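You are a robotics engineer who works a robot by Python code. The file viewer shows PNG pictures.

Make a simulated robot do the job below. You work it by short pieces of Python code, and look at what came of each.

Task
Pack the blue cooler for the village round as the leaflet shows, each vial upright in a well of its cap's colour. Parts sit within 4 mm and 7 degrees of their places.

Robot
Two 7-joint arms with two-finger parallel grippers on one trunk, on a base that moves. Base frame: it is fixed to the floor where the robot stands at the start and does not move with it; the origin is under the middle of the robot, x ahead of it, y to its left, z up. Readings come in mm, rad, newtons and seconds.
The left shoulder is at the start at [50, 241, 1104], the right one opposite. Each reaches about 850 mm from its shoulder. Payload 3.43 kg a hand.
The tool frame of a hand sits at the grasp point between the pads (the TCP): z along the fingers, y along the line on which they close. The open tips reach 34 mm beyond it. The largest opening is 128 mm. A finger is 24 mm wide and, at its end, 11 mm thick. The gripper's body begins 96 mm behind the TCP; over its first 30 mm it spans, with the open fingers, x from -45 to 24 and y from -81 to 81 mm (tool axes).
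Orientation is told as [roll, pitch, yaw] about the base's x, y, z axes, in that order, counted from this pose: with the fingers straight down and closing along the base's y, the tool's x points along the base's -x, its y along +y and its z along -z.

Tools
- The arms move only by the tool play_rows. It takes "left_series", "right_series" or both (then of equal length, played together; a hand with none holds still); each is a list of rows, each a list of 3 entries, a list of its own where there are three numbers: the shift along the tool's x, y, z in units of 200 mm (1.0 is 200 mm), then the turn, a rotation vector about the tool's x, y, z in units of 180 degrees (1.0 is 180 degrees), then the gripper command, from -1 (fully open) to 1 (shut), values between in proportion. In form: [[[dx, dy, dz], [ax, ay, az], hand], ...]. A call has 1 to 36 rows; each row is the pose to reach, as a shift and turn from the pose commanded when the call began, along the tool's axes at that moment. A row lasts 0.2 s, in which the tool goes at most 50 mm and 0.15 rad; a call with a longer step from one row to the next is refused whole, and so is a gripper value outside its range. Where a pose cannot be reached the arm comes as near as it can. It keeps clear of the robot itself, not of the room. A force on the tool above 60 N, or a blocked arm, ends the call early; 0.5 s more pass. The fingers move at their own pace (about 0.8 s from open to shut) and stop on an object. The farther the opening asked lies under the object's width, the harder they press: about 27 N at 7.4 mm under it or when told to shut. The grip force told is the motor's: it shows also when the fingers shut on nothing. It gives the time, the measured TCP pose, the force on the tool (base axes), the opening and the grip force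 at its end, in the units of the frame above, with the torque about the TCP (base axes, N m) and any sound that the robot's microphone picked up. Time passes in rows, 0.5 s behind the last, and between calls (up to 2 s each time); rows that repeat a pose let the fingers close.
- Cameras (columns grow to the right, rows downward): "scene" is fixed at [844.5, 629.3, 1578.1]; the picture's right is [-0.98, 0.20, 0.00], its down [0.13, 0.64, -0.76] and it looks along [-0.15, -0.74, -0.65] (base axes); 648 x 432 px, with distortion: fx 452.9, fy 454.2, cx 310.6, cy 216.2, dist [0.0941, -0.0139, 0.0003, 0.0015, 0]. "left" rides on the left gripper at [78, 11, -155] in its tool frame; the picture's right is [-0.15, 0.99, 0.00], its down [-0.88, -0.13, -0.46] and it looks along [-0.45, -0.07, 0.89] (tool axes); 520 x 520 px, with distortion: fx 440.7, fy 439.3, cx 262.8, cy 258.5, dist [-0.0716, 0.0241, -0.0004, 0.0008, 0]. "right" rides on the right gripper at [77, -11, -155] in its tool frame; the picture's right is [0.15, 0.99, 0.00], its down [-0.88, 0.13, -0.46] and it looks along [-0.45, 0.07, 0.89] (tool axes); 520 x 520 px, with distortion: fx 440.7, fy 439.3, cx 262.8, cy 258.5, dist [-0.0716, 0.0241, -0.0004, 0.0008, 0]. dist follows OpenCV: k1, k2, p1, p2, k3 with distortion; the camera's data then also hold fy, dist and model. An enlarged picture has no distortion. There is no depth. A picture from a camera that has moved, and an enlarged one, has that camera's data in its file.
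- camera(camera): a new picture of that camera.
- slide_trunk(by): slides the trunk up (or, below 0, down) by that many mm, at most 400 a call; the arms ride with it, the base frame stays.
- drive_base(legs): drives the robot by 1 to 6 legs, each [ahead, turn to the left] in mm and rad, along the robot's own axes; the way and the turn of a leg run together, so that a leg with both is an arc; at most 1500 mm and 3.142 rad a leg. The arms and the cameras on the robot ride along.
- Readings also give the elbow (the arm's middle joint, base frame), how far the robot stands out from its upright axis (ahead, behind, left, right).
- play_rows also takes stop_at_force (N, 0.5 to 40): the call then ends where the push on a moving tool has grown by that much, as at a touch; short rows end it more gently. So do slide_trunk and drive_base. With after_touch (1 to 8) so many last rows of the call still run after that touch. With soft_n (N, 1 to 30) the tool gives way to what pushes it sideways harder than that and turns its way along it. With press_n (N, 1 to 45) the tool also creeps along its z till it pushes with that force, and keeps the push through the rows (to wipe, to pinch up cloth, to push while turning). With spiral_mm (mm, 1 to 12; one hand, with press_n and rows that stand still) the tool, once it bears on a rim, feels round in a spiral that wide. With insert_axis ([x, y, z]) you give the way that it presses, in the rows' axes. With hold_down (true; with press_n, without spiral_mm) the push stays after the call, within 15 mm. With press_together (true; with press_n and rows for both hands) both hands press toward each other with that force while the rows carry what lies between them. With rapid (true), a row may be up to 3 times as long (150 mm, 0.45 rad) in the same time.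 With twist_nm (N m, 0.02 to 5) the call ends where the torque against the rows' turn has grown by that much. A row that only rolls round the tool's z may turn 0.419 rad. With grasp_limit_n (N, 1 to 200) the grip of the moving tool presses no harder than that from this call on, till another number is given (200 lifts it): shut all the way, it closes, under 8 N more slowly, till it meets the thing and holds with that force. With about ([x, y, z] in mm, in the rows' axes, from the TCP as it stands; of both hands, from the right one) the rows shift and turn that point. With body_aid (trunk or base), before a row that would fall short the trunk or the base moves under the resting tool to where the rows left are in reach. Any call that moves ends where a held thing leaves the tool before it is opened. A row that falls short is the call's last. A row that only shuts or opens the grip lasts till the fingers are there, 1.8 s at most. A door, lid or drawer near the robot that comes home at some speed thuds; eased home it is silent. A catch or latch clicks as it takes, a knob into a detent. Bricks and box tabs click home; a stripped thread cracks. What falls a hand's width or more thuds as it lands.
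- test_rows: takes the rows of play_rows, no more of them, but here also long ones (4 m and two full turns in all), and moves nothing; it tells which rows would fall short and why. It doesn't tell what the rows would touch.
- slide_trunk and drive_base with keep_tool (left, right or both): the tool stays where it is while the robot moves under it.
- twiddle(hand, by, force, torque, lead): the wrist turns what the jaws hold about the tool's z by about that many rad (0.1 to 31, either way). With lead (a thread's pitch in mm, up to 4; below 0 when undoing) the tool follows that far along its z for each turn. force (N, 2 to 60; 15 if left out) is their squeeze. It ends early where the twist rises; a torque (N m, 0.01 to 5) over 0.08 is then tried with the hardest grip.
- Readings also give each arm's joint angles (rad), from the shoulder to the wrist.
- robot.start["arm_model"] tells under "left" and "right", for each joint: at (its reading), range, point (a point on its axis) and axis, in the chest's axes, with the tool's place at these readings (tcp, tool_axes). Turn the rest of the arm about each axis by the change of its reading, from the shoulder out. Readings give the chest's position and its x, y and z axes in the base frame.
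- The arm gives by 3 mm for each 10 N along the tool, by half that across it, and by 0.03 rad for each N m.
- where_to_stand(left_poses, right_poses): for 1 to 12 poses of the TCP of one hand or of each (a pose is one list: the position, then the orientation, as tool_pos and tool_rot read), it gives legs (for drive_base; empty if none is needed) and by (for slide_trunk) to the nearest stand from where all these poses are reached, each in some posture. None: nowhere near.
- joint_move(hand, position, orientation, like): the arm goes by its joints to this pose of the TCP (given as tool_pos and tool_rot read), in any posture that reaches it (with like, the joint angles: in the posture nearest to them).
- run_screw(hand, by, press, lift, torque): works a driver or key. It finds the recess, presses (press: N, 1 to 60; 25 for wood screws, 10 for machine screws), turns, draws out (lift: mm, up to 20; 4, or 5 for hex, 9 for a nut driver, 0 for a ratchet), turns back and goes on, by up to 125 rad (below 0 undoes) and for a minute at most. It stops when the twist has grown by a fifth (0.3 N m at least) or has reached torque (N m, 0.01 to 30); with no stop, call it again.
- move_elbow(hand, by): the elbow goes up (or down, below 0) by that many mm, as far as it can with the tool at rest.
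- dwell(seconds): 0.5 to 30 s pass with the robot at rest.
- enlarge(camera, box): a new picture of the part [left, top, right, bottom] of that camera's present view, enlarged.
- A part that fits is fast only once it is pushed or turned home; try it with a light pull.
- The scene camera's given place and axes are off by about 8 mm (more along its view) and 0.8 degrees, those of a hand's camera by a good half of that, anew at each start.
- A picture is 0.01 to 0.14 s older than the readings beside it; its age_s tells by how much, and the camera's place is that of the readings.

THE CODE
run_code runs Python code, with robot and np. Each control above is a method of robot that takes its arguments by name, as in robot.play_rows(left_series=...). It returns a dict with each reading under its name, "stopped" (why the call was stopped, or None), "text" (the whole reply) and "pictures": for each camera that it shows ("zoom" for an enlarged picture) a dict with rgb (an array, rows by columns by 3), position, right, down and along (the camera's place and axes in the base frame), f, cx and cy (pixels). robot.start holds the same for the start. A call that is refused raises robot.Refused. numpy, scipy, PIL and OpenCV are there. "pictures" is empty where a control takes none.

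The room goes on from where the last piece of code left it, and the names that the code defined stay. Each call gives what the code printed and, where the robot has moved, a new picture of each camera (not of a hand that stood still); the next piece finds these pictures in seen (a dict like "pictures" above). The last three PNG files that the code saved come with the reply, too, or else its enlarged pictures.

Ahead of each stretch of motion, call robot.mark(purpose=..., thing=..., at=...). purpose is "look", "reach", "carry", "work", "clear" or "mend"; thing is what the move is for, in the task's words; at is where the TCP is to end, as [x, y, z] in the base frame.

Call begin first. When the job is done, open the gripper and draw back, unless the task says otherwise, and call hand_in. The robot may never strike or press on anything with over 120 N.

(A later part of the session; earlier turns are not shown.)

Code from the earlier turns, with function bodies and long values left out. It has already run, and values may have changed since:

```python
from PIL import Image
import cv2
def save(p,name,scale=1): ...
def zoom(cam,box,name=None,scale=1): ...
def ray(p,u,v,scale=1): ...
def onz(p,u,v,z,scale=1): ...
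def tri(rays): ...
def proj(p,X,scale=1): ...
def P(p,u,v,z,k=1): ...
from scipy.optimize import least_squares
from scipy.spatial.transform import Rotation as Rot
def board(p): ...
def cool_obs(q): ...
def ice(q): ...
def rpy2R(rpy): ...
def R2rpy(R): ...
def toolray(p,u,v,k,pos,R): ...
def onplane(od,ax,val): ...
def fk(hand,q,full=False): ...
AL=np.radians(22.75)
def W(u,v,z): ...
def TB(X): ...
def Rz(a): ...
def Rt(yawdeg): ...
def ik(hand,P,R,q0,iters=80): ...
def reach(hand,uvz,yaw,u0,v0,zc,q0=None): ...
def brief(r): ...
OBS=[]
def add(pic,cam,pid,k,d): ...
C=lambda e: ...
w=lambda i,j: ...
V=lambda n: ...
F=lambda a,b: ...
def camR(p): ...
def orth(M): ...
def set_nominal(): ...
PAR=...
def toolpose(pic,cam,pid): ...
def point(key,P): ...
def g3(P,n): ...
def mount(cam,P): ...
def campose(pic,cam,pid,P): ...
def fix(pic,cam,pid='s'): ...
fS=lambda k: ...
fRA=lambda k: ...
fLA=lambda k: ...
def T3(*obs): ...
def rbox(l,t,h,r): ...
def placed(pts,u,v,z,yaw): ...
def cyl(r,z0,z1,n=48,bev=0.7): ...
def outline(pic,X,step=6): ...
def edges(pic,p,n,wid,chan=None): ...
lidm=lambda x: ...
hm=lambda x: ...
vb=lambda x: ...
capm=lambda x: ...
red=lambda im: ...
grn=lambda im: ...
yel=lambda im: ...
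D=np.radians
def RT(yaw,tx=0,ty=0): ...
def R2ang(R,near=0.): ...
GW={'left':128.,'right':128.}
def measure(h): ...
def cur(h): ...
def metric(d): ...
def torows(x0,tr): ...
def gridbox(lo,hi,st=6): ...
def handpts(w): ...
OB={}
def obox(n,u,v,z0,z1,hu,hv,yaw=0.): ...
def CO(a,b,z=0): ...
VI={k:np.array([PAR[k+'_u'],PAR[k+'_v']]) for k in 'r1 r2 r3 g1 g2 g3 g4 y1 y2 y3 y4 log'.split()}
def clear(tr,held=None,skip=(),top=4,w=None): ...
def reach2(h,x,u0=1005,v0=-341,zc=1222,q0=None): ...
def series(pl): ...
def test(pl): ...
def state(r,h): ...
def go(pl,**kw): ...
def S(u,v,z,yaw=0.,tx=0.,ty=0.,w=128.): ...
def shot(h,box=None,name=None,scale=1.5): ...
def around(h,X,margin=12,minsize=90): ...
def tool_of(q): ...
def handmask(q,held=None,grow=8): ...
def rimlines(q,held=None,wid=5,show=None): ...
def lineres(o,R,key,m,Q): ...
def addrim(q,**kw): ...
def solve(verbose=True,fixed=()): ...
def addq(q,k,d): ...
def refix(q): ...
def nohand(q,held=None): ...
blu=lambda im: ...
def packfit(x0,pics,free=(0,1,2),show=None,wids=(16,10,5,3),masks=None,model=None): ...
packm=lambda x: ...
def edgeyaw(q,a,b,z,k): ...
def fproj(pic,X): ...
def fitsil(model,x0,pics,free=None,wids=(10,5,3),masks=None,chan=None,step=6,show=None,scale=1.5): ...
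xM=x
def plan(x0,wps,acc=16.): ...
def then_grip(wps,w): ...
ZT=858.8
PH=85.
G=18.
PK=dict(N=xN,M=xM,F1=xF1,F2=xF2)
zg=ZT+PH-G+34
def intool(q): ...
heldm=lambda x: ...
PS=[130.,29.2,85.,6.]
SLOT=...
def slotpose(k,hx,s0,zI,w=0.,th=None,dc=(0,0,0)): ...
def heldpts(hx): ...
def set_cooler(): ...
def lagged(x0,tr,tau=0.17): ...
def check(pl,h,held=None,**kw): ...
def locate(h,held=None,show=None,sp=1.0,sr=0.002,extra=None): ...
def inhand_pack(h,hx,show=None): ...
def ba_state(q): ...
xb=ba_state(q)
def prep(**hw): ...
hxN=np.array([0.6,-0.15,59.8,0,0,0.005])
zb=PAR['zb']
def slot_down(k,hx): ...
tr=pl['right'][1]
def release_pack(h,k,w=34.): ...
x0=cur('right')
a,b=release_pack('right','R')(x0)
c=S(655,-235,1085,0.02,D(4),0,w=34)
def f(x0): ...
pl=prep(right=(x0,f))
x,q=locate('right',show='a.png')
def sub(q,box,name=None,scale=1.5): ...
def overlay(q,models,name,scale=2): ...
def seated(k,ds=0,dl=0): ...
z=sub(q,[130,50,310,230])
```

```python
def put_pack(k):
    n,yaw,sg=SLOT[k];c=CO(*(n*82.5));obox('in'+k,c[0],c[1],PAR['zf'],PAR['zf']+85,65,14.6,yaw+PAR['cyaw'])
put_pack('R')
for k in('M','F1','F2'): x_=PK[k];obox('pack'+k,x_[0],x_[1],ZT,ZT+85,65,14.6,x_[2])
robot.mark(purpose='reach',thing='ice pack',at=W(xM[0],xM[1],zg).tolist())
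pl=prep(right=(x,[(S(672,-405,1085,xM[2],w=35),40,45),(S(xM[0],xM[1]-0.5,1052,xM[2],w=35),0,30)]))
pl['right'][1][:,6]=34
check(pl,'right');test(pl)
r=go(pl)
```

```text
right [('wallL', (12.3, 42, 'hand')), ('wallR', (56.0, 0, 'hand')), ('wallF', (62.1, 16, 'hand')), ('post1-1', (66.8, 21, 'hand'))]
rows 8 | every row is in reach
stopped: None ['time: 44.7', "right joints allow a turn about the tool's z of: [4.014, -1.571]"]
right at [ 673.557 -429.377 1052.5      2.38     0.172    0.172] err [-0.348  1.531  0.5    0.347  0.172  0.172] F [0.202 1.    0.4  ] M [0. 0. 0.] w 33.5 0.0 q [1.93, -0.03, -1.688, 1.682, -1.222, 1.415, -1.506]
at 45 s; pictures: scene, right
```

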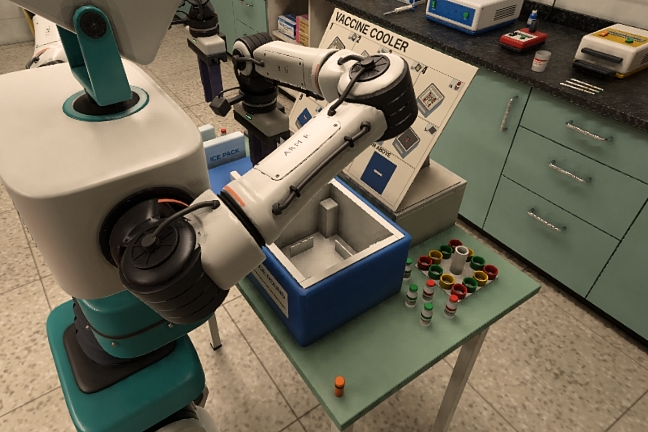

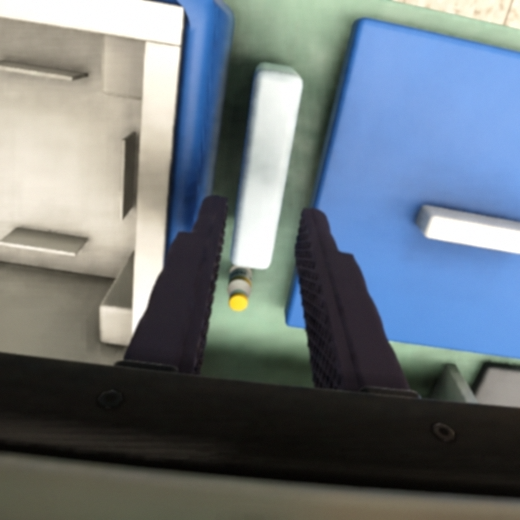

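```python
x,q=locate('right')
z=sub(q,[140,50,400,310])
xM,e,n=packfit([*xM[:3],*PS],[z],wids=(6,4,3),show='a.png');print(xM,e,n)
shell=placed(rbox(248,248,148,10),PAR['cu'],PAR['cv'],ZT+74,PAR['cyaw']);overlay(z,[shell],'b.png')
def capfit(name,q,chan,ztop=None,show=None,wids=(8,4,3),r=7.6):
    zt=PAR['zv'] if ztop is None else ztop
    x,e,n=fitsil(lambda x:cyl(x[2],zt-4.5,zt)+W(x[0],x[1],0),[*VI[name],r],[q],wids=wids,chan=chan,step=3,masks=[nohand(q)],show=show);return x,e,n
zz=sub(q,around('right',W(*VI['y4'],905)[None],minsize=90));print(VI['y4'],capfit('y4',zz,yel,wids=(12,6,3),show='c.png'))
```

```text
locate right lines 3 rms 0.21 shift [ 0.4 -0.9 -0.3] [ 0.03 -0.01  0.01] -> [ 674.8 -430.2 1052.1]
[ 674.356 -430.561    0.035  130.      29.2     85.       6.   ] 0.24901213920222176 132
[ 559.846 -431.519] (array([ 558.983, -431.443,    7.632]), 0.3345555204499391, 108)
at 45 s; pictures: a.png, b.png, c.png
```

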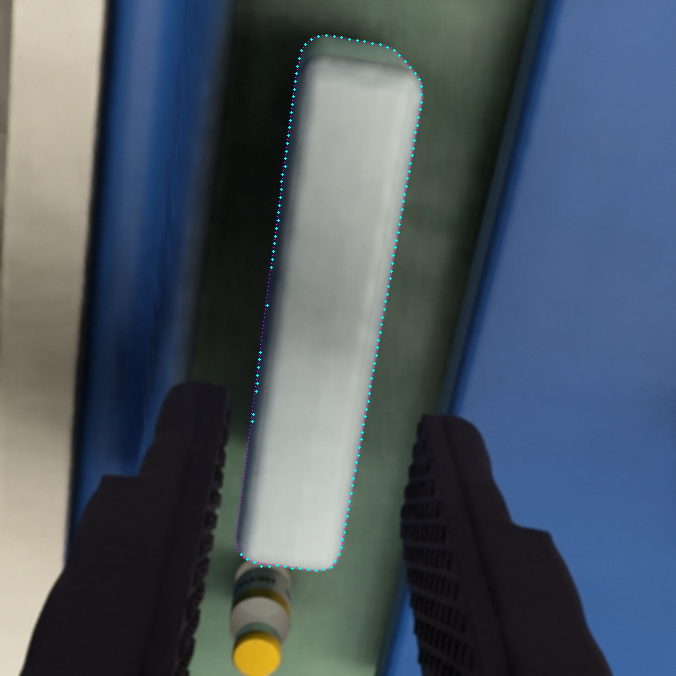

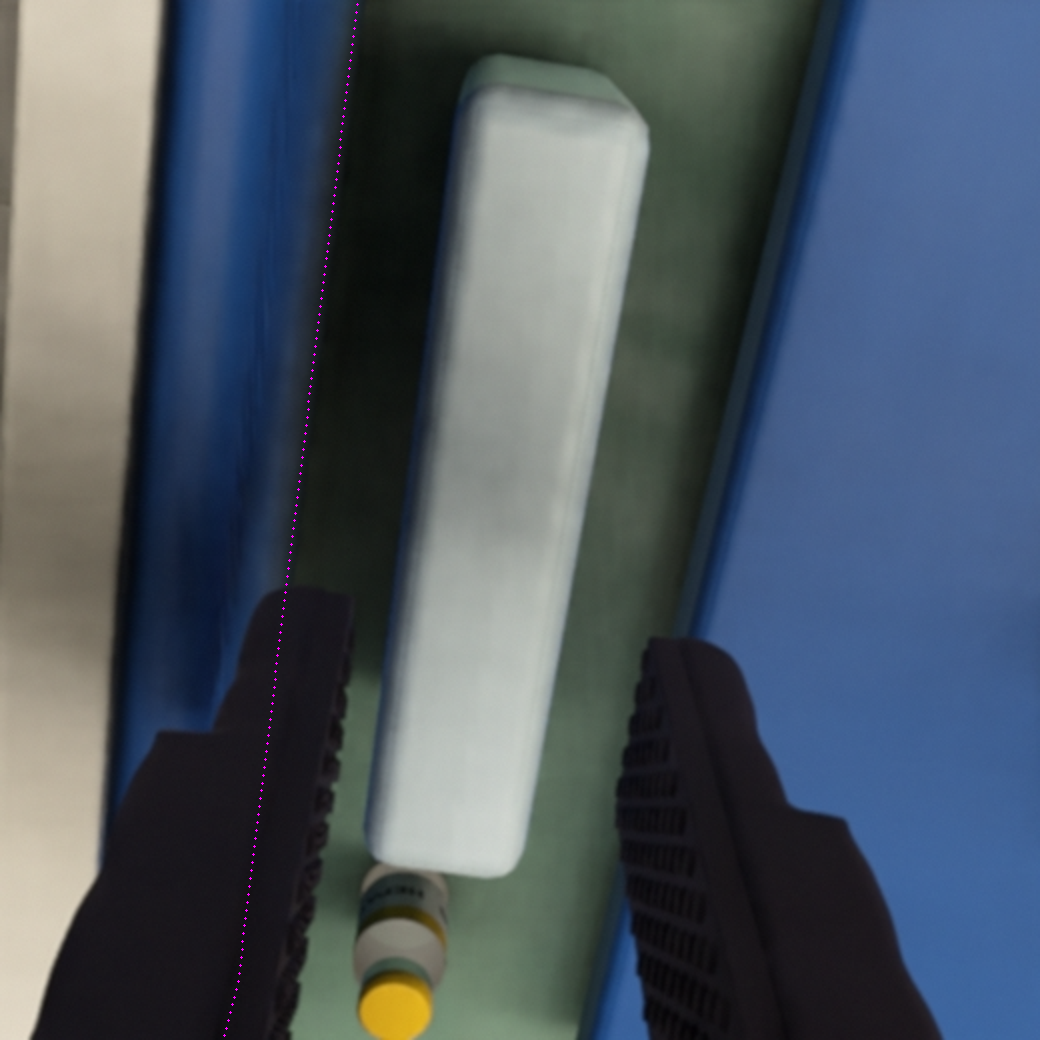

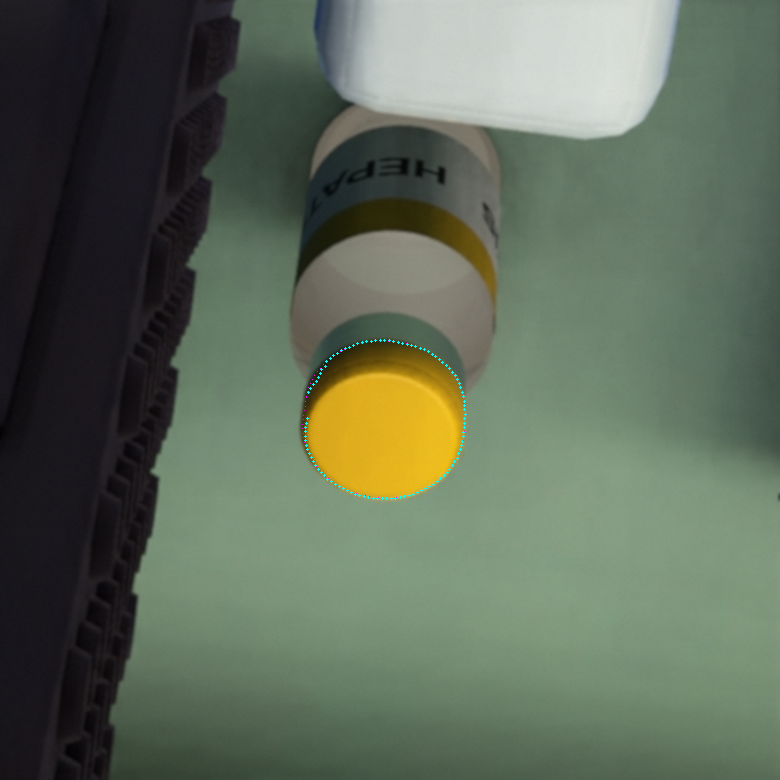

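```python
VI['y4']=np.array([559.3,-431.4]);zg=ZT+PH-G+34
pl=prep(right=(x,then_grip([(S(xM[0],xM[1],1030,xM[2],w=34),8,15),(S(xM[0],xM[1],zg-0.5,xM[2],w=34),0,15)],0)))
print(clear(pl['right'][1][:-1],w=33.5))
r=go(pl,stop_at_force=6)
def grip_check(h):
    x=cur(h);q=shot(h,[115,50,425,360]);zc=x[2]-(ZT+42.5)
    hx,e,n=packfit([0,0,zc,0,0,0,*PS],[intool(q)],free=[0,1,2,5],model=heldm,masks=[nohand(q)],wids=(8,5,3),show='b.png');print(x,zc,hx[:6],e,n);return x,hx[:6]
x,hxM=grip_check('right')
```

```text
[('packM', (2.0, 7, 'hand')), ('wallL', (2.6, 7, 'hand')), ('post1-1', (40.1, 7, 'hand')), ('lid', (40.4, 7, 'hand'))]
stopped: None ['time: 49.4', "right joints allow a turn about the tool's z of: [4.014, -1.571]"]
right at [ 673.697 -432.147  960.2      1.75    -0.344   -0.229] err [-0.659 -1.586  0.9   -0.269 -0.344 -0.229] F [-0.669 -0.045 -0.7  ] M [-0.054  0.001 -0.01 ] w 28.7 26.9 q [1.801, -0.066, -1.854, 1.709, -1.379, 1.246, -1.45]
[ 673.688 -431.411  959.544    0.031   -0.006   -0.004    0.   ] 58.24432906504603 [ 0.324  0.109 58.201  0.     0.    -0.001] 0.22678699493505405 112
at 49 s; pictures: scene, right, b.png
```

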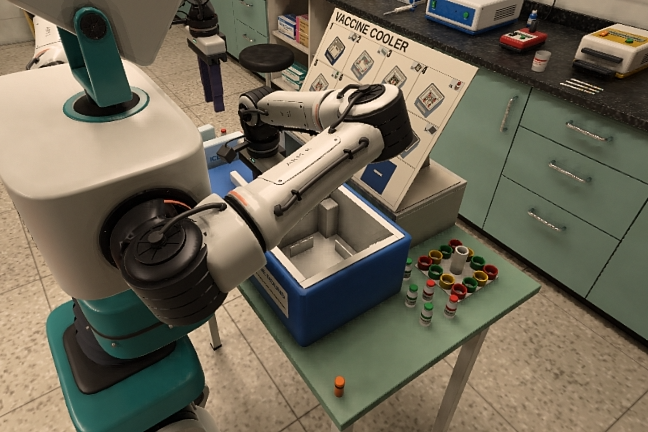

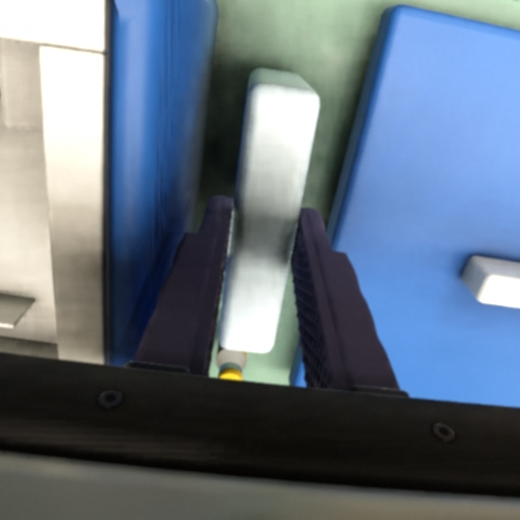

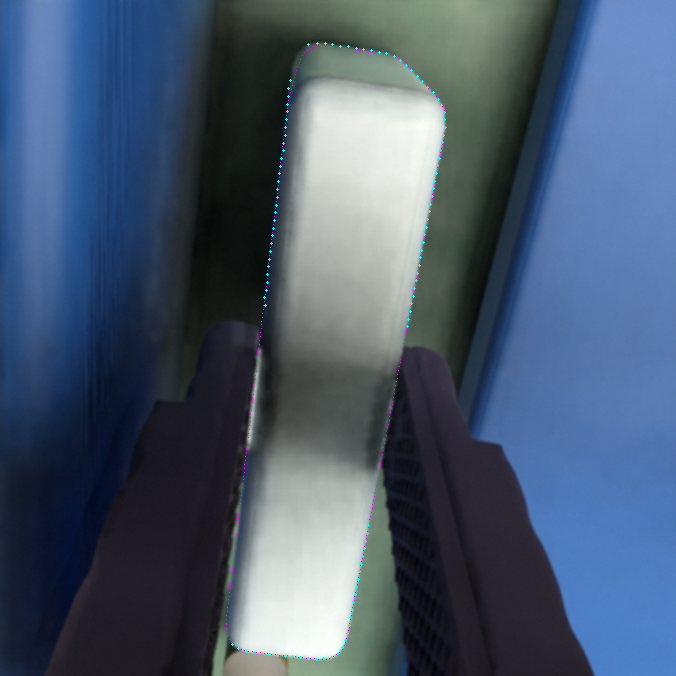

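```python
del OB['packM']
def carry_pack(h,x,hx,k,dv=0):
    n=SLOT[k][0];nn=CO(*n)-CO(0,0);hov=slotpose(k,hx,8,984);top=hov.copy();top[2]=1152;top[:3]-=nn*10
    return prep(**{h:(x,[(S(x[0],x[1]+dv*0.7,1010,x[3],w=0),20,40),(S(x[0],x[1]+dv,1152,x[3],w=0),40,45),(top,32,45),(hov,0,22)])})
pl=carry_pack('right',x,hxM,'F',-8)
check(pl,'right',heldpts(hxM),w=28.7,skip=['table'],top=6);test(pl)
robot.mark(purpose='carry',thing='ice pack',at=W(*slotpose('F',hxM,1,896)[:3]).tolist())
r=go(pl)
x,q=locate('right',heldpts(hxM),show='a.png')
z=shot('right',[115,50,425,360]);overlay(intool(z),[heldm(np.r_[hxM,PS])],'b.png')
```

```text
right [('wallL', (5.6, 50, 'hand')), ('wallF', (7.9, 44, 'held')), ('inR', (15.0, 49, 'held')), ('post11', (15.9, 49, 'held')), ('post1-1', (15.9, 49, 'held')), ('lid', (27.9, 4, 'held'))]
rows 22 | every row is in reach
stopped: None ['time: 54.3', "right joints allow a turn about the tool's z of: [3.84, -3.142]"]
right at [ 703.898 -269.361 1088.4    -89.091   10.542   -0.173] err [ 0.671 -0.17   2.705  0.103  0.042 -0.158] F [-0.048 -0.631 -3.6  ] M [-0.028  0.088  0.01 ] w 28.8 27.7 q [2.217, 0.459, -1.909, 2.051, -0.873, 1.339, -0.195]
locate right lines 4 rms 0.07 shift [-1.5  0.9  0.4] [-0.04 -0.04 -0.03] -> [ 703.3 -268.8 1088.3]
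at 54 s; pictures: scene, right, a.png, b.png
```

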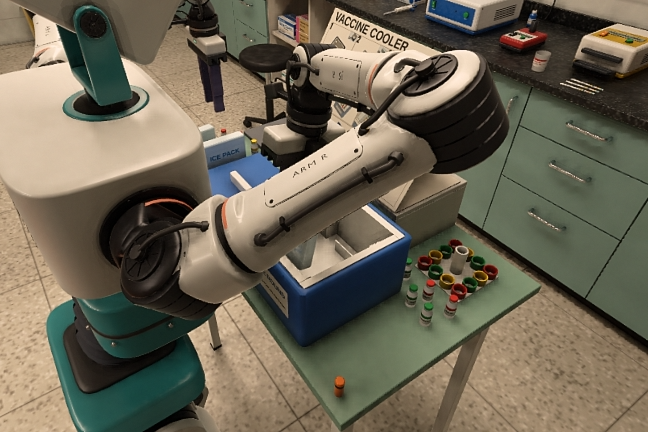

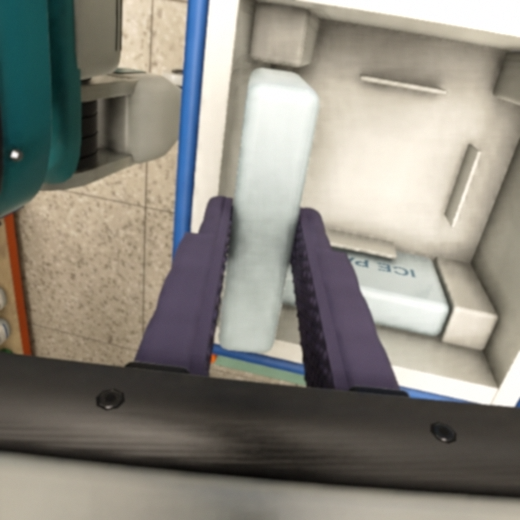

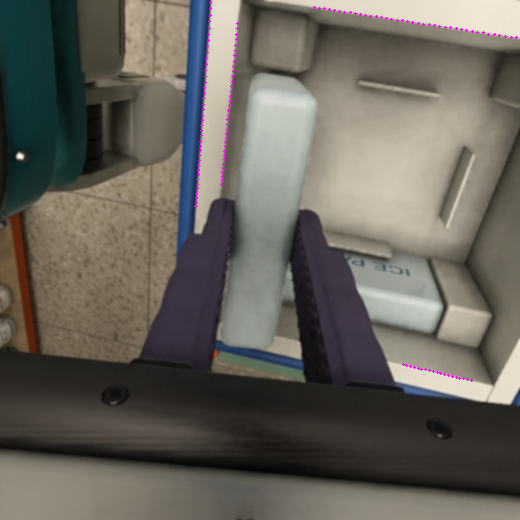

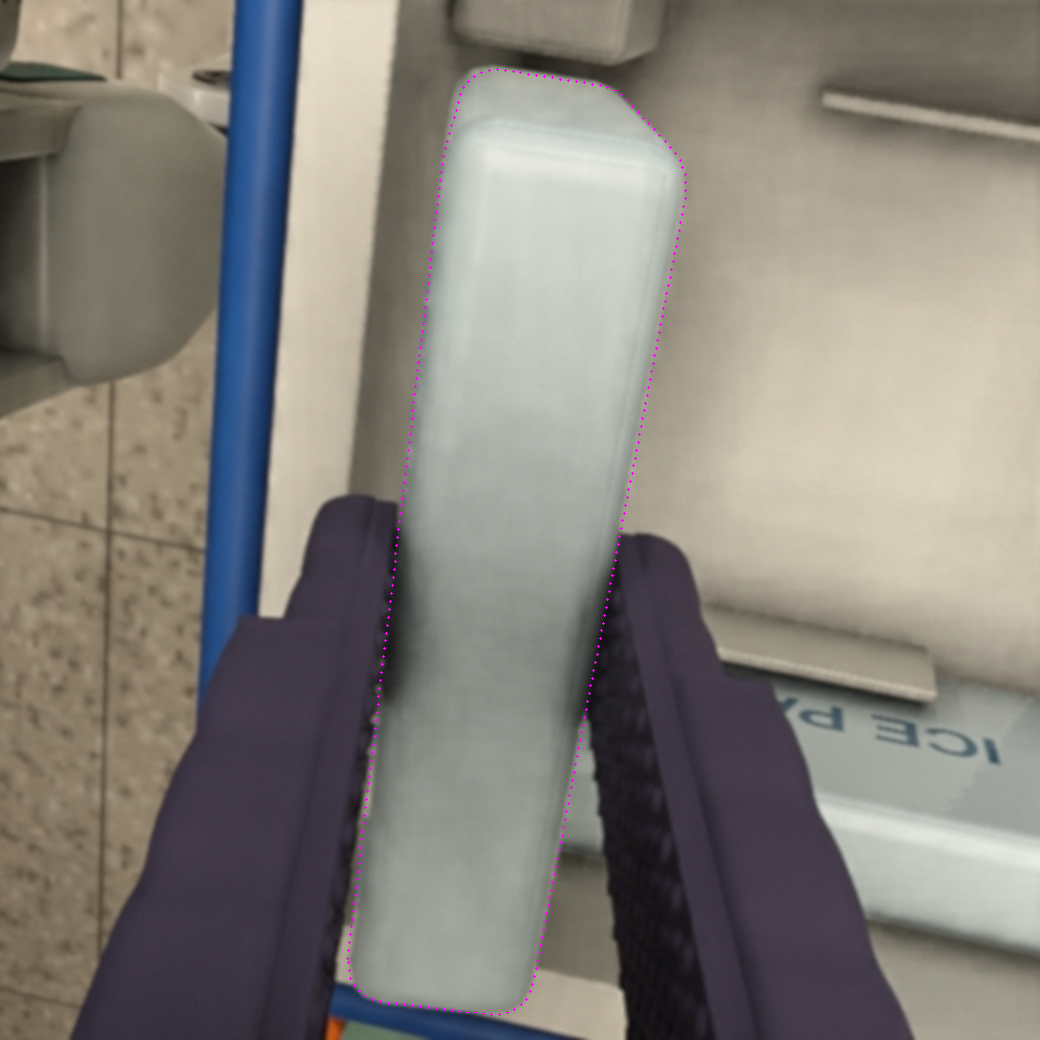

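```python
addrim(q,held=heldpts(hxM));addq(z,2,{C('L,-ri-rt/2,zb'):(823,99),C('-L,ri+rt/2,zb'):(936,696)})
addq(q,1,{C('-L,-ri-rt/2,zb'):(438.5,95.5),C('-ri-rt/2,-L,zb'):(472,149),C('-ri-rt/2,L,zb'):(447.5,226),C('-Wi,Wi,zr'):(492,387)})
solve();set_cooler();xb=ba_state(q);print(xb,x);zb=PAR['zb']
pl=prep(right=(xb,slot_down('F',hxM)));tr=pl['right'][1];print(clear(tr,heldpts(hxM),w=28.7,top=6))
if np.linalg.norm(xb[:3]-x[:3])<1.2: r=go(pl,stop_at_force=5)
```

```text
rms 1.38 [('Rn15', ('c', '-ri-rt/2,-L,zb'), 12.5), ('Rn15', ('c', '-L,-ri-rt/2,zb'), 7.9), ('Rn15', ('c', '-Wi,Wi,zr'), 5.2), ('RA', ('c', '-p,p,zp'), 4.3), ('Rn9', ('c', 'Wi,-p,zf'), 4.3)]
cu=645.6(0.3) cv=-270.4(0.2) cyaw=0.0155(0.0011) Wo=113.1(0.1) Wi=98.3(0.1) p=67.5(0.1) zr=1009.2(1.1) zp=969.1(1.1) zf=884.3(1.2) zb=912.6(1.2) ri=63.0(0.1) rt=2.5(0.1) L=29.5(0.1) ru=389.8(0.4) rv=-126.3(0.4) ryaw=0.0150(0.0018) rs=15.5(0.0) zw=879.6(1.1) zt=923.9(1.2) zv=909.5(1.1) fx=11.5(0.1) fy=65.0(0.2) fz=34.2(0.9) scene_t0=-0.9(1.1) scene_r0=1.0(1.1) scene_t1=3.1(1.0) scene_r1=-6.6(1.1) scene_t2=6.9(1.6) scene_r2=-13.7(1.0) left_t0=2.0(0.5) left_r0=8.3(1.6) left_t1=3.2(0.3) left_r1=3.2(1.3) left_t2=-3.1(1.1) left_r2=0.7(1.3) right_t0=3.3(0.4) right_r0=-2.0(1.2) right_t1=-0.6(0.3) right_r1=-1.1(1.1) right_t2=-2.5(1.1) right_r2=4.7(1.2) r1_u=486.0(0.5) r1_v=-55.8(0.4) r2_u=495.0(0.4) r2_v=-106.0(0.4) g1_u=538.6(0.4) g1_v=-67.7(0.4) g2_u=530.3(0.4) g2_v=-115.4(0.4) g3_u=490.1(0.6) g3_v=-172.7(0.5) y2_u=732.8(0.6) y2_v=-762.3(0.6) y1_u=772.8(1.0) y1_v=-811.4(1.6) r3_u=580.2(0.8) r3_v=-860.0(0.8) y3_u=534.0(0.7) y3_v=-760.8(0.7) g4_u=588.4(1.0) g4_v=-818.2(0.9) y4_u=560.0(0.8) y4_v=-431.4(0.7) log_u=760.7(0.5) log_v=-43.3(0.5) log_z=897.9(1.4) eb=-0.1(0.1)
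[ 703.476 -268.851 1088.18    -1.556    0.182   -0.003    0.   ] [ 703.332 -268.75  1088.349   -1.556    0.183   -0.003    0.   ]
[('wallF', (0.7, 10, 'held')), ('ribF', (0.8, 10, 'held')), ('post11', (2.0, 10, 'held')), ('post1-1', (2.0, 10, 'held')), ('inR', (2.9, 1, 'held')), ('floor', (11.3, 10, 'held'))]
stopped: None ['time: 58.3', "right joints allow a turn about the tool's z of: [3.665, -2.967]"]
right at [ 709.368 -268.727  997.5    -89.121   10.943    0.115] err [-1.104  0.382  0.196  0.07   0.443  0.13 ] F [ 0.455  0.568 -2.9  ] M [-0.003  0.045  0.01 ] w 28.8 27.0 q [2.07, 0.407, -2.054, 2.121, -1.08, 1.134, -0.126]
at 58 s; pictures: scene, right
```

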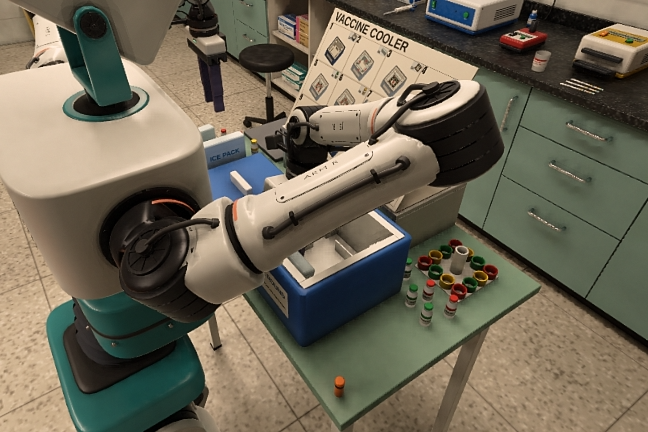

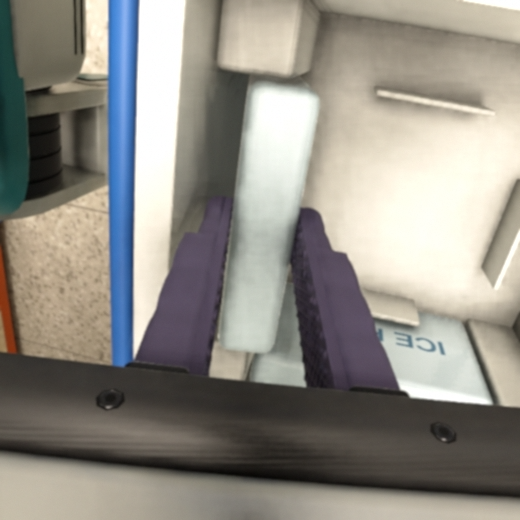

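```python
OBS[:]=[o for o in OBS if not(o[2]==q['pid'] and o[5]==1 and o[6][0]=='c')]
def release_then(h,k,rest):
    x0=cur(h);a,b=release_pack(h,k)(x0)
    def f(x0): return np.vstack([(x0+a)/2*[1,1,1,1,1,1,0]+[0,0,0,0,0,0,34],a,a,plan(a,[(b,10,14)]+rest)])
    return prep(**{h:(x0,f)})
rk=np.array([PAR['ru'],PAR['rv']])
pl=release_then('right','F',[(S(685,-262,1085,D(-85),D(5),w=34),35,40),(S(480,-135,1085,D(-10),w=56),45,45),(S(rk[0],rk[1],1015,PAR['ryaw'],w=56),0,40)])
put_pack('F');check(pl,'right',skip=['inF'],top=6);test(pl)
robot.mark(purpose='clear',thing='ice pack',at=W(rk[0],rk[1],1015).tolist())
r=go(pl)
```

```text
right [('wallF', (0.2, 2, 'hand')), ('board', (30.2, 91, 'hand')), ('wallB', (40.1, 77, 'hand')), ('wallR', (42.4, 31, 'hand')), ('ribF', (48.5, 52, 'hand')), ('post11', (54.5, 53, 'hand'))]
rows 22 | every row is in reach
stopped: stopped in row 13 (right hand): the force on the tool passed its limit at 63 N (the readings are from after the stop); the commanded pose is now the measured one ['time: 61.9', "right joints allow a turn about the tool's z of: [4.189, -2.269]", 'stops so far: 1, the hardest at 63 N', 'stopped in row 13 (right hand): the force on the tool passed its limit at 63 N (the readings are from after the stop); the commanded pose is now the measured one']
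right at [ 645.317 -220.289 1085.4    -64.715   12.032    0.635] err [255.509 -94.     70.4   -65.577  12.032   0.635] F [ 0.077  0.184 -0.3  ] M [ 0.025 -0.043  0.   ] w 69.3 0.0 q [2.126, 0.536, -1.923, 1.895, -0.974, 1.522, -0.784]
at 62 s; hardest force stop 63 N; pictures: scene, right
```

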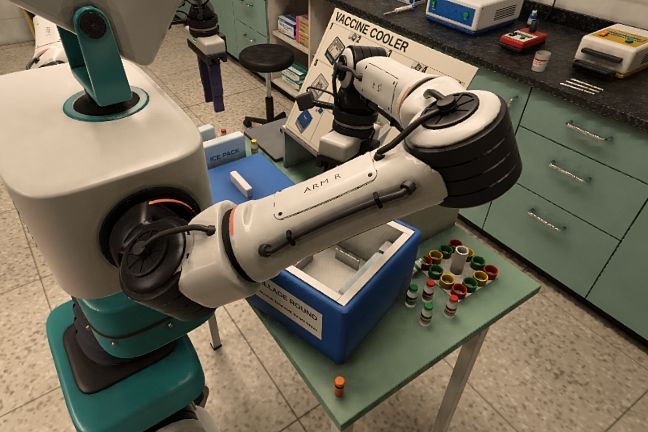

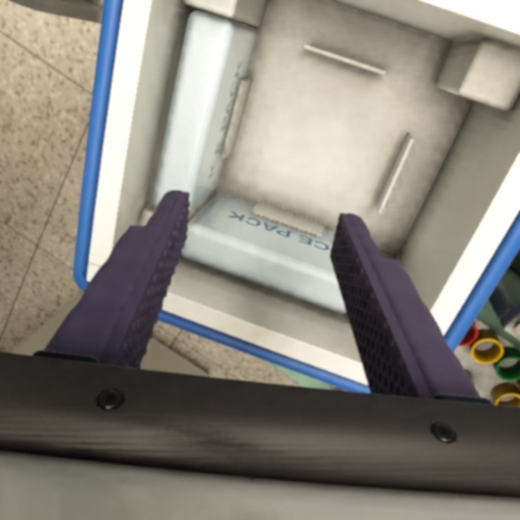

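```python
print(r['text']);tr=pl['right'][1];print(np.c_[tr[:,:3],np.degrees(tr[:,3:6]),tr[:,6]].round(1));print(pl['right'][0])
z1=zoom('scene',[230,180,450,380],'a.png',1.6)
z2=zoom('scene',[385,230,510,340],'b.png',1.6)
x=cur('right');q=shot('right',None,'c.png',2)
```

```text
time: 61.9
left_tool_pos: [877.7, -460.0, 1075.3]
left_tool_rot: [-0.004, 0.0, -2.794]
left_contact_force: [0.5, 0.2, 0.0]
left_moment: [0.02, 0.0, -0.01]
left_grip_width: 50.3
left_grasp_force: 0.0
left_joint angles: [2.231, 1.396, -2.005, 1.911, -1.391, 1.738, -2.698]
left_elbow: [1174.9, -467.3, 1256.7]
right_tool_pos: [680.3, 46.4, 1085.4]
right_tool_rot: [-0.21, 0.011, 2.408]
right_contact_force: [0.0, 0.2, -0.3]
right_moment: [0.04, -0.03, 0.0]
right_grip_width: 69.3
right_grasp_force: 0.0
right_joint angles: [2.126, 0.536, -1.923, 1.895, -0.974, 1.522, -0.784]
right_elbow: [640.6, 308.2, 1359.6]
right joints allow a turn about the tool's z of: [4.189, -2.269]
trunk travel left (down, up): [-394.0, 7.0]
robot x, y, heading: [1056.2, 72.6, -2.724]
stands out: [454.0, 280.0, 607.0, 447.0]
chest position: [1059.8, 72.7, 1222.0]
chest axes: [[-0.9167, -0.3996, -0.0003], [0.3996, -0.9167, -0.0012], [0.0002, -0.0012, 1.0]]
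stops so far: 1, the hardest at 63 N
stopped in row 13 (right hand): the force on the tool passed its limit at 63 N (the readings are from after the stop); the commanded pose is now the measured one
[[ 709.6 -268.9  996.9  -89.1   11.     0.1   34. ]
 [ 708.7 -268.9  996.9  -89.1   11.     0.1   34. ]
 [ 708.7 -268.9  996.9  -89.1   11.     0.1   34. ]
 [ 707.1 -268.9 1005.   -89.1   11.     0.1   34. ]
 [ 704.5 -268.9 1018.4  -89.1   11.     0.1   34. ]
 [ 700.1 -267.8 1035.9  -88.5   10.     0.1   34. ]
 [ 692.2 -264.7 1060.4  -86.6    7.5    0.1   34. ]
 [ 676.4 -256.5 1083.   -81.8    5.     0.    34. ]
 [ 659.5 -246.2 1085.   -75.7    4.4    0.    56. ]
 [ 639.5 -233.8 1085.   -68.4    3.9    0.    56. ]
 [ 619.5 -221.4 1085.   -61.     3.4    0.    56. ]
 [ 599.5 -209.  1085.   -53.7    2.9    0.    56. ]
 [ 579.5 -196.6 1085.   -46.4    2.4    0.    56. ]
 [ 559.5 -184.2 1085.   -39.1    1.9    0.    56. ]
 [ 539.5 -171.9 1085.   -31.8    1.5    0.    56. ]
 [ 519.5 -159.5 1085.   -24.4    1.     0.    56. ]
 [ 499.9 -147.3 1085.   -17.3    0.5    0.    56. ]
 [ 475.8 -137.2 1077.9  -10.7    0.1    0.    56. ]
 [ 443.8 -131.5 1056.9   -5.6    0.     0.    56. ]
 [ 414.9 -128.7 1034.5   -2.2    0.     0.    56. ]
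 [ 396.5 -126.9 1020.2    0.1    0.     0.    56. ]
 [ 389.8 -126.3 1015.     0.9    0.     0.    56. ]]
[ 710.492 -268.855  996.885   -1.556    0.191    0.002    0.   ]
at 62 s; pictures: a.png, b.png, c.png
```

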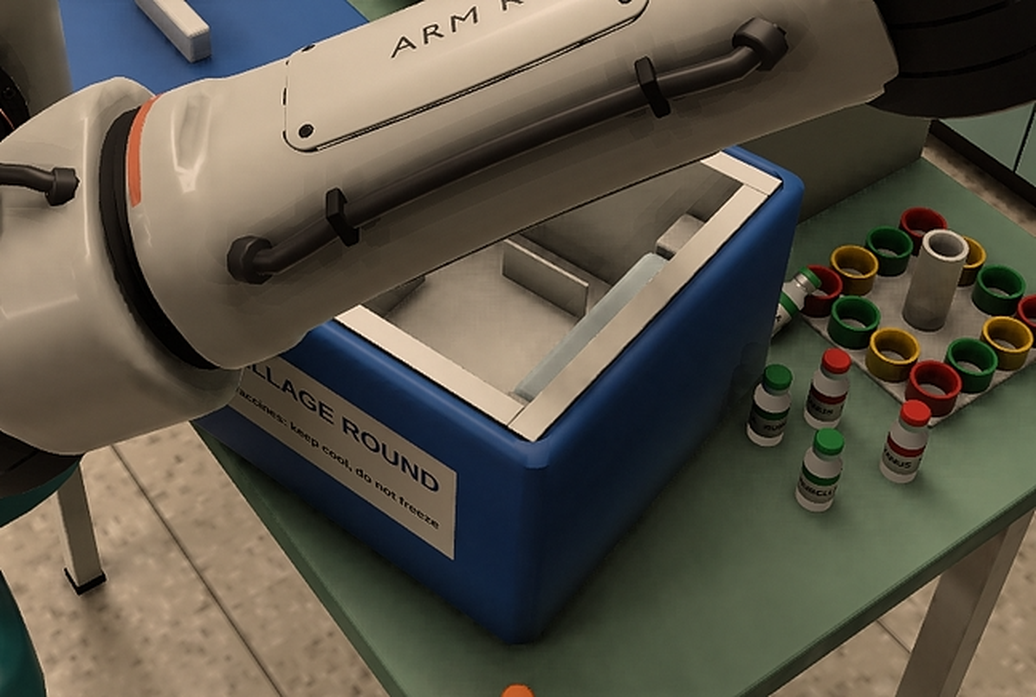

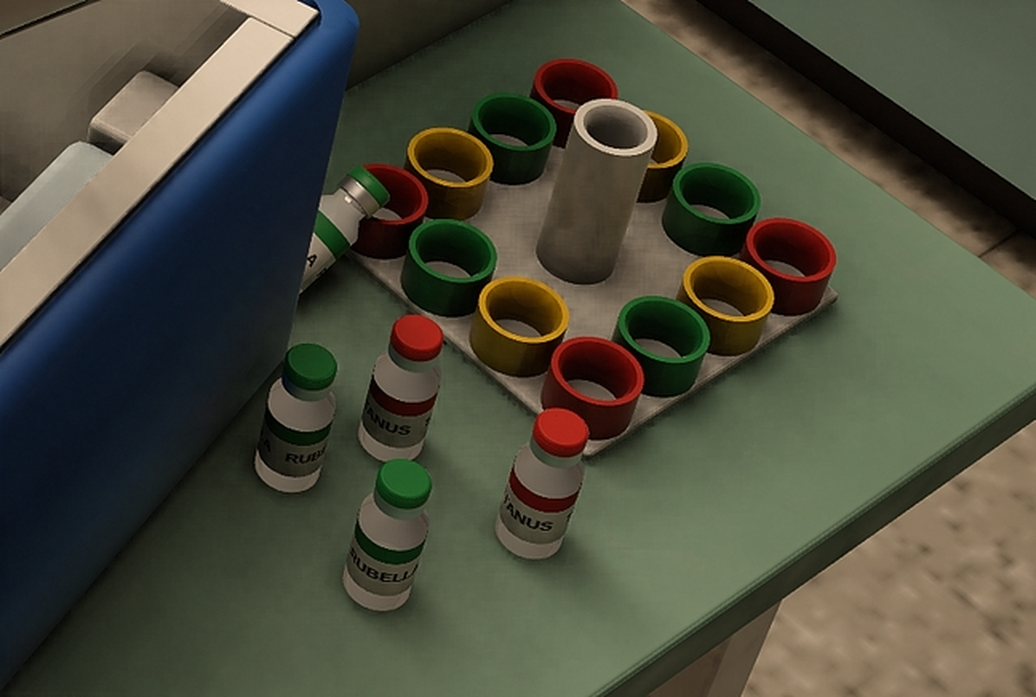

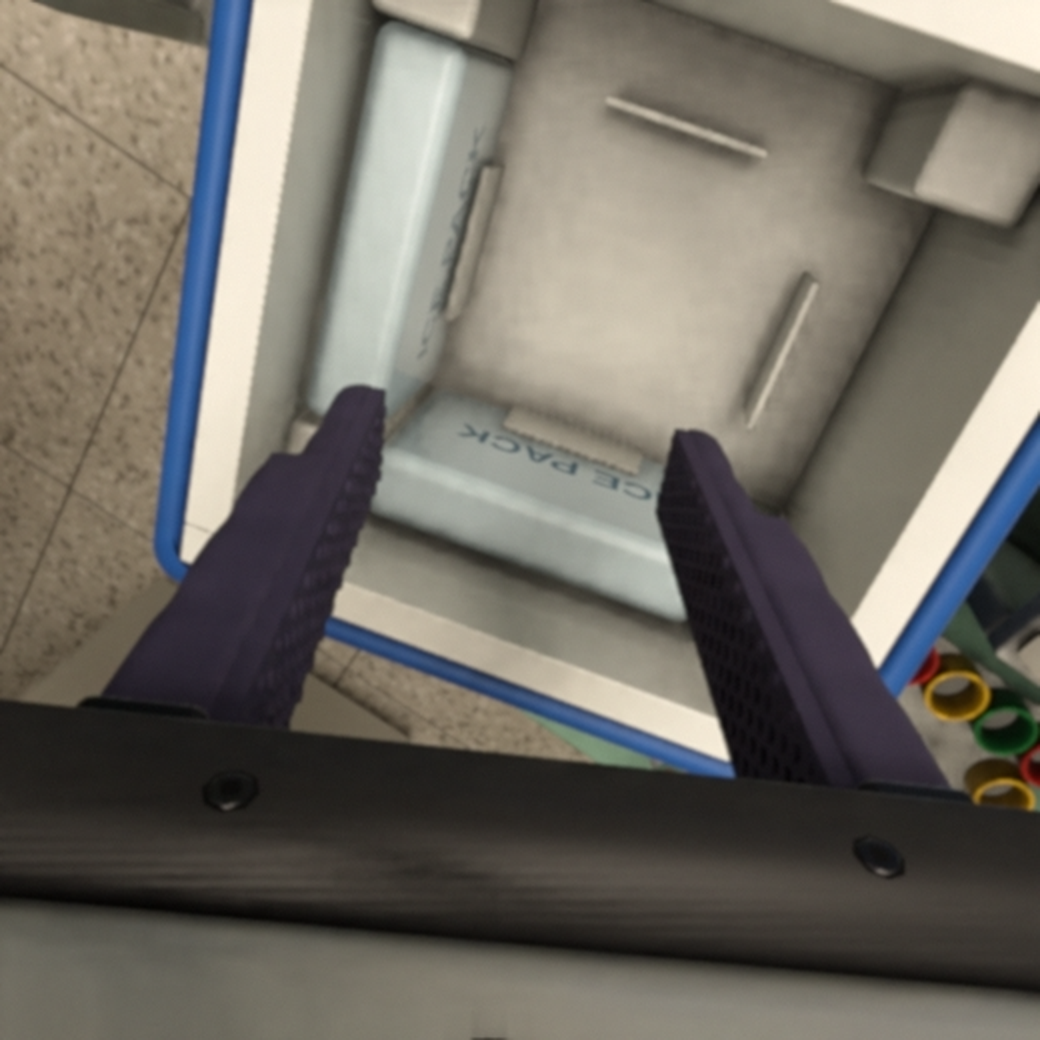

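```python
GW['right']=69.3
OLD=dict(PAR);OBS_OLD=list(OBS)
z1f=fix(z1,'scene');zr=PAR['zr']
pts=[TB(onz(z1f,*uv,zr,1.6)) for uv in [(528,441),(783,182),(523,405),(746,184)]]+[TB(onz(q,*uv,zr,2)) for uv in [(178,557)]]
print(np.array(pts))
d=pts[0]-pts[1];yaw=np.arctan2(d[1],d[0]);c=(pts[0]+pts[1])/2-113.1*np.array([-np.sin(yaw),np.cos(yaw),0]);print(np.linalg.norm(d),np.degrees(yaw),c)
PAR.update(cu=c[0],cv=c[1],cyaw=yaw)
def fitcooler(qs,free=(0,1,2),held=None,show=None,wids=(8,4)):
    y=np.array([PAR['cu'],PAR['cv'],PAR['cyaw'],PAR['zr']]);free=list(free)
    for wid in wids:
        Ls=[rimlines(q,held,wid=wid,show=show if i==0 else None) for i,q in enumerate(qs)]
        def res(v):
            yy=y.copy();yy[free]=v;Q=dict(PAR,cu=yy[0],cv=yy[1],cyaw=yy[2],zr=yy[3])
            return np.array([lineres(q['position'],camR(q),k,np.array([(uv[0]-q['cx'])/q['f'],(uv[1]-q['cy'])/q['f']]),Q)*445/0.35 for q,L in zip(qs,Ls) for k,uv in L])
        f=least_squares(res,y[free],loss='soft_l1',x_scale='jac');y[free]=f.x;PAR.update(cu=y[0],cv=y[1],cyaw=y[2])
    print('cooler',y,np.degrees(y[2]),[len(L)//2 for L in Ls],'rms %.2f'%np.sqrt(np.mean(f.fun**2)));set_cooler()
fitcooler([q],show='a.png');fitcooler([z1f],wids=(5,3),show='b.png');fitcooler([q,z1f],free=(0,1,2,3),wids=(4,))
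print('corners',[CO(a*124,b*124)[:2].round() for a,b in[(1,1),(1,-1),(-1,-1),(-1,1)]])
z3=zoom('scene',[395,250,445,295],'c.png',1.5)
```

```text
[[ 724.733  -93.536 1009.238]
 [ 507.71  -157.672 1009.238]
 [ 714.245 -111.472 1009.238]
 [ 525.314 -167.332 1009.238]
 [ 726.811  -89.702 1009.238]]
226.30088338263872 16.463668726234275 [ 648.275 -234.067 1009.238]
cooler [ 649.526 -232.846    0.309 1009.238] 17.693725774321287 [7] rms 4.12
cooler [ 649.093 -232.938    0.306 1009.238] 17.510090002247843 [4] rms 0.22
cooler [ 649.842 -233.229    0.3   1010.604] 17.21056213030463 [7, 4] rms 1.42
corners [array([732., -78.]), array([ 805., -315.]), array([ 568., -388.]), array([ 495., -151.])]
at 62 s; pictures: a.png, b.png, c.png
```

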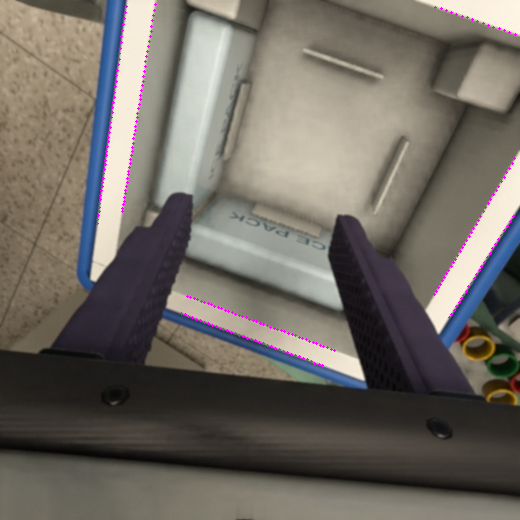

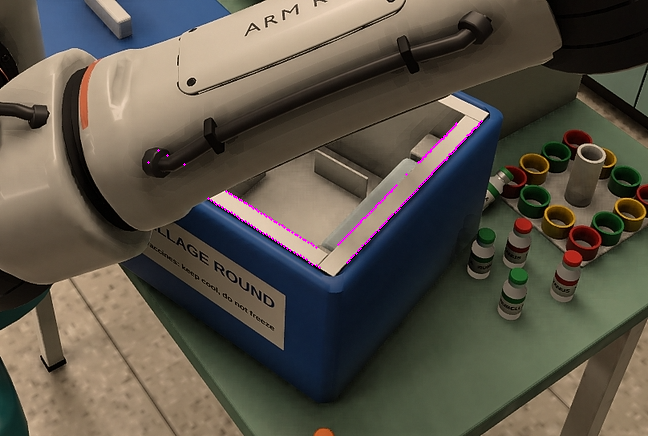

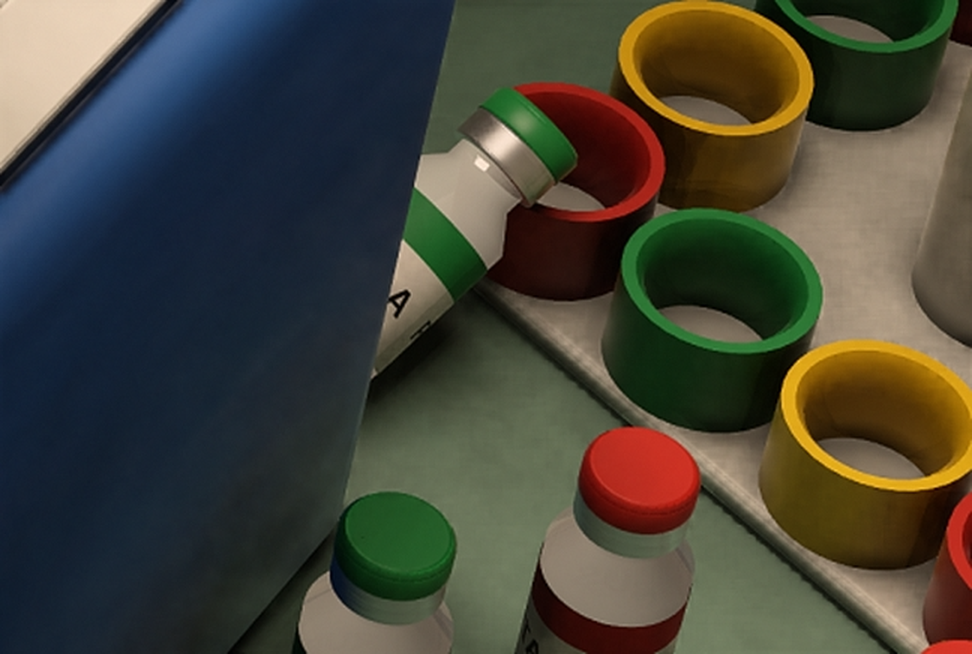

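```python
def cooler6(qs):
    Ls=[rimlines(q,None,wid=5) for q in qs];c0=W(PAR['cu'],PAR['cv'],PAR['zr'])
    def res(y):
        Rr=Rot.from_rotvec(W(*y[3:])/1000).as_matrix();out=[]
        for q,L in zip(qs,Ls):
            o=Rr.T@(q['position']-c0-W(*y[:3]))+c0;R=Rr.T@camR(q)
            out+=[lineres(o,R,k,np.array([(uv[0]-q['cx'])/q['f'],(uv[1]-q['cy'])/q['f']]),PAR)*445/0.35 for k,uv in L]
        return np.array(out)
    f=least_squares(res,np.zeros(6),loss='soft_l1');print('shift mm, turn mrad',f.x,'rms',np.sqrt(np.mean(f.fun**2)))
cooler6([q]);cooler6([q,z1f])
z2f=fix(z2,'scene');z3f=fix(z3,'scene')
overlay(z2f,[cyl(7.6,905,909.5)+W(*VI[k],0) for k in('r1','r2','g1','g2')]+[cyl(13,923.8,924,bev=0.01)+W(PAR['ru'],PAR['rv'],0)]+[cyl(14.4,879.5,879.6,bev=0.01)+point(w(i,j),PAR)*[1,1,0] for i,j in[(3,3),(3,-3),(-3,3)]],'a.png',1.6)
# vial profile (radius, height)
def vialpts(z0=0,z1=50.7):
    a=np.linspace(0,2*np.pi,40,endpoint=False)
    return np.concatenate([np.c_[r_*np.cos(a),r_*np.sin(a),np.full(40,z_)] for r_,z_ in [(10,0.5),(10,33),(7.5,41.5),(7.6,46),(7.6,50),(6.9,50.7)] if z0<=z_<=z1])
def tv(x,z0=0,z1=51):
    R=Rz(AL+x[3])@Rot.from_euler('y',-x[4]).as_matrix();return (vialpts(z0,z1)-[0,0,50.7])@R.T+W(*x[:3])
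def lowz(phi): return ZT+10*np.sin(phi)+50.7*np.cos(phi)
for phi in (45,50,55,60):
    X=TB(onz(z3f,545,122,lowz(D(phi)),1.5));print(phi,X)
zs=zoom('scene',[330,0,480,150],'b.png',1.5)
```

```text
shift mm, turn mrad [ -0.559  -0.811   1.542  10.956 -14.457  -6.735] rms 0.6515271308966805
shift mm, turn mrad [-0.024 -0.216  1.54  -0.436 -2.523 -3.978] rms 1.4207426529446656
45 [ 453.311 -164.439  901.721]
50 [ 451.085 -166.086  899.05 ]
55 [ 448.605 -167.923  896.072]
60 [ 445.888 -169.935  892.81 ]
at 62 s; pictures: a.png, b.png
```

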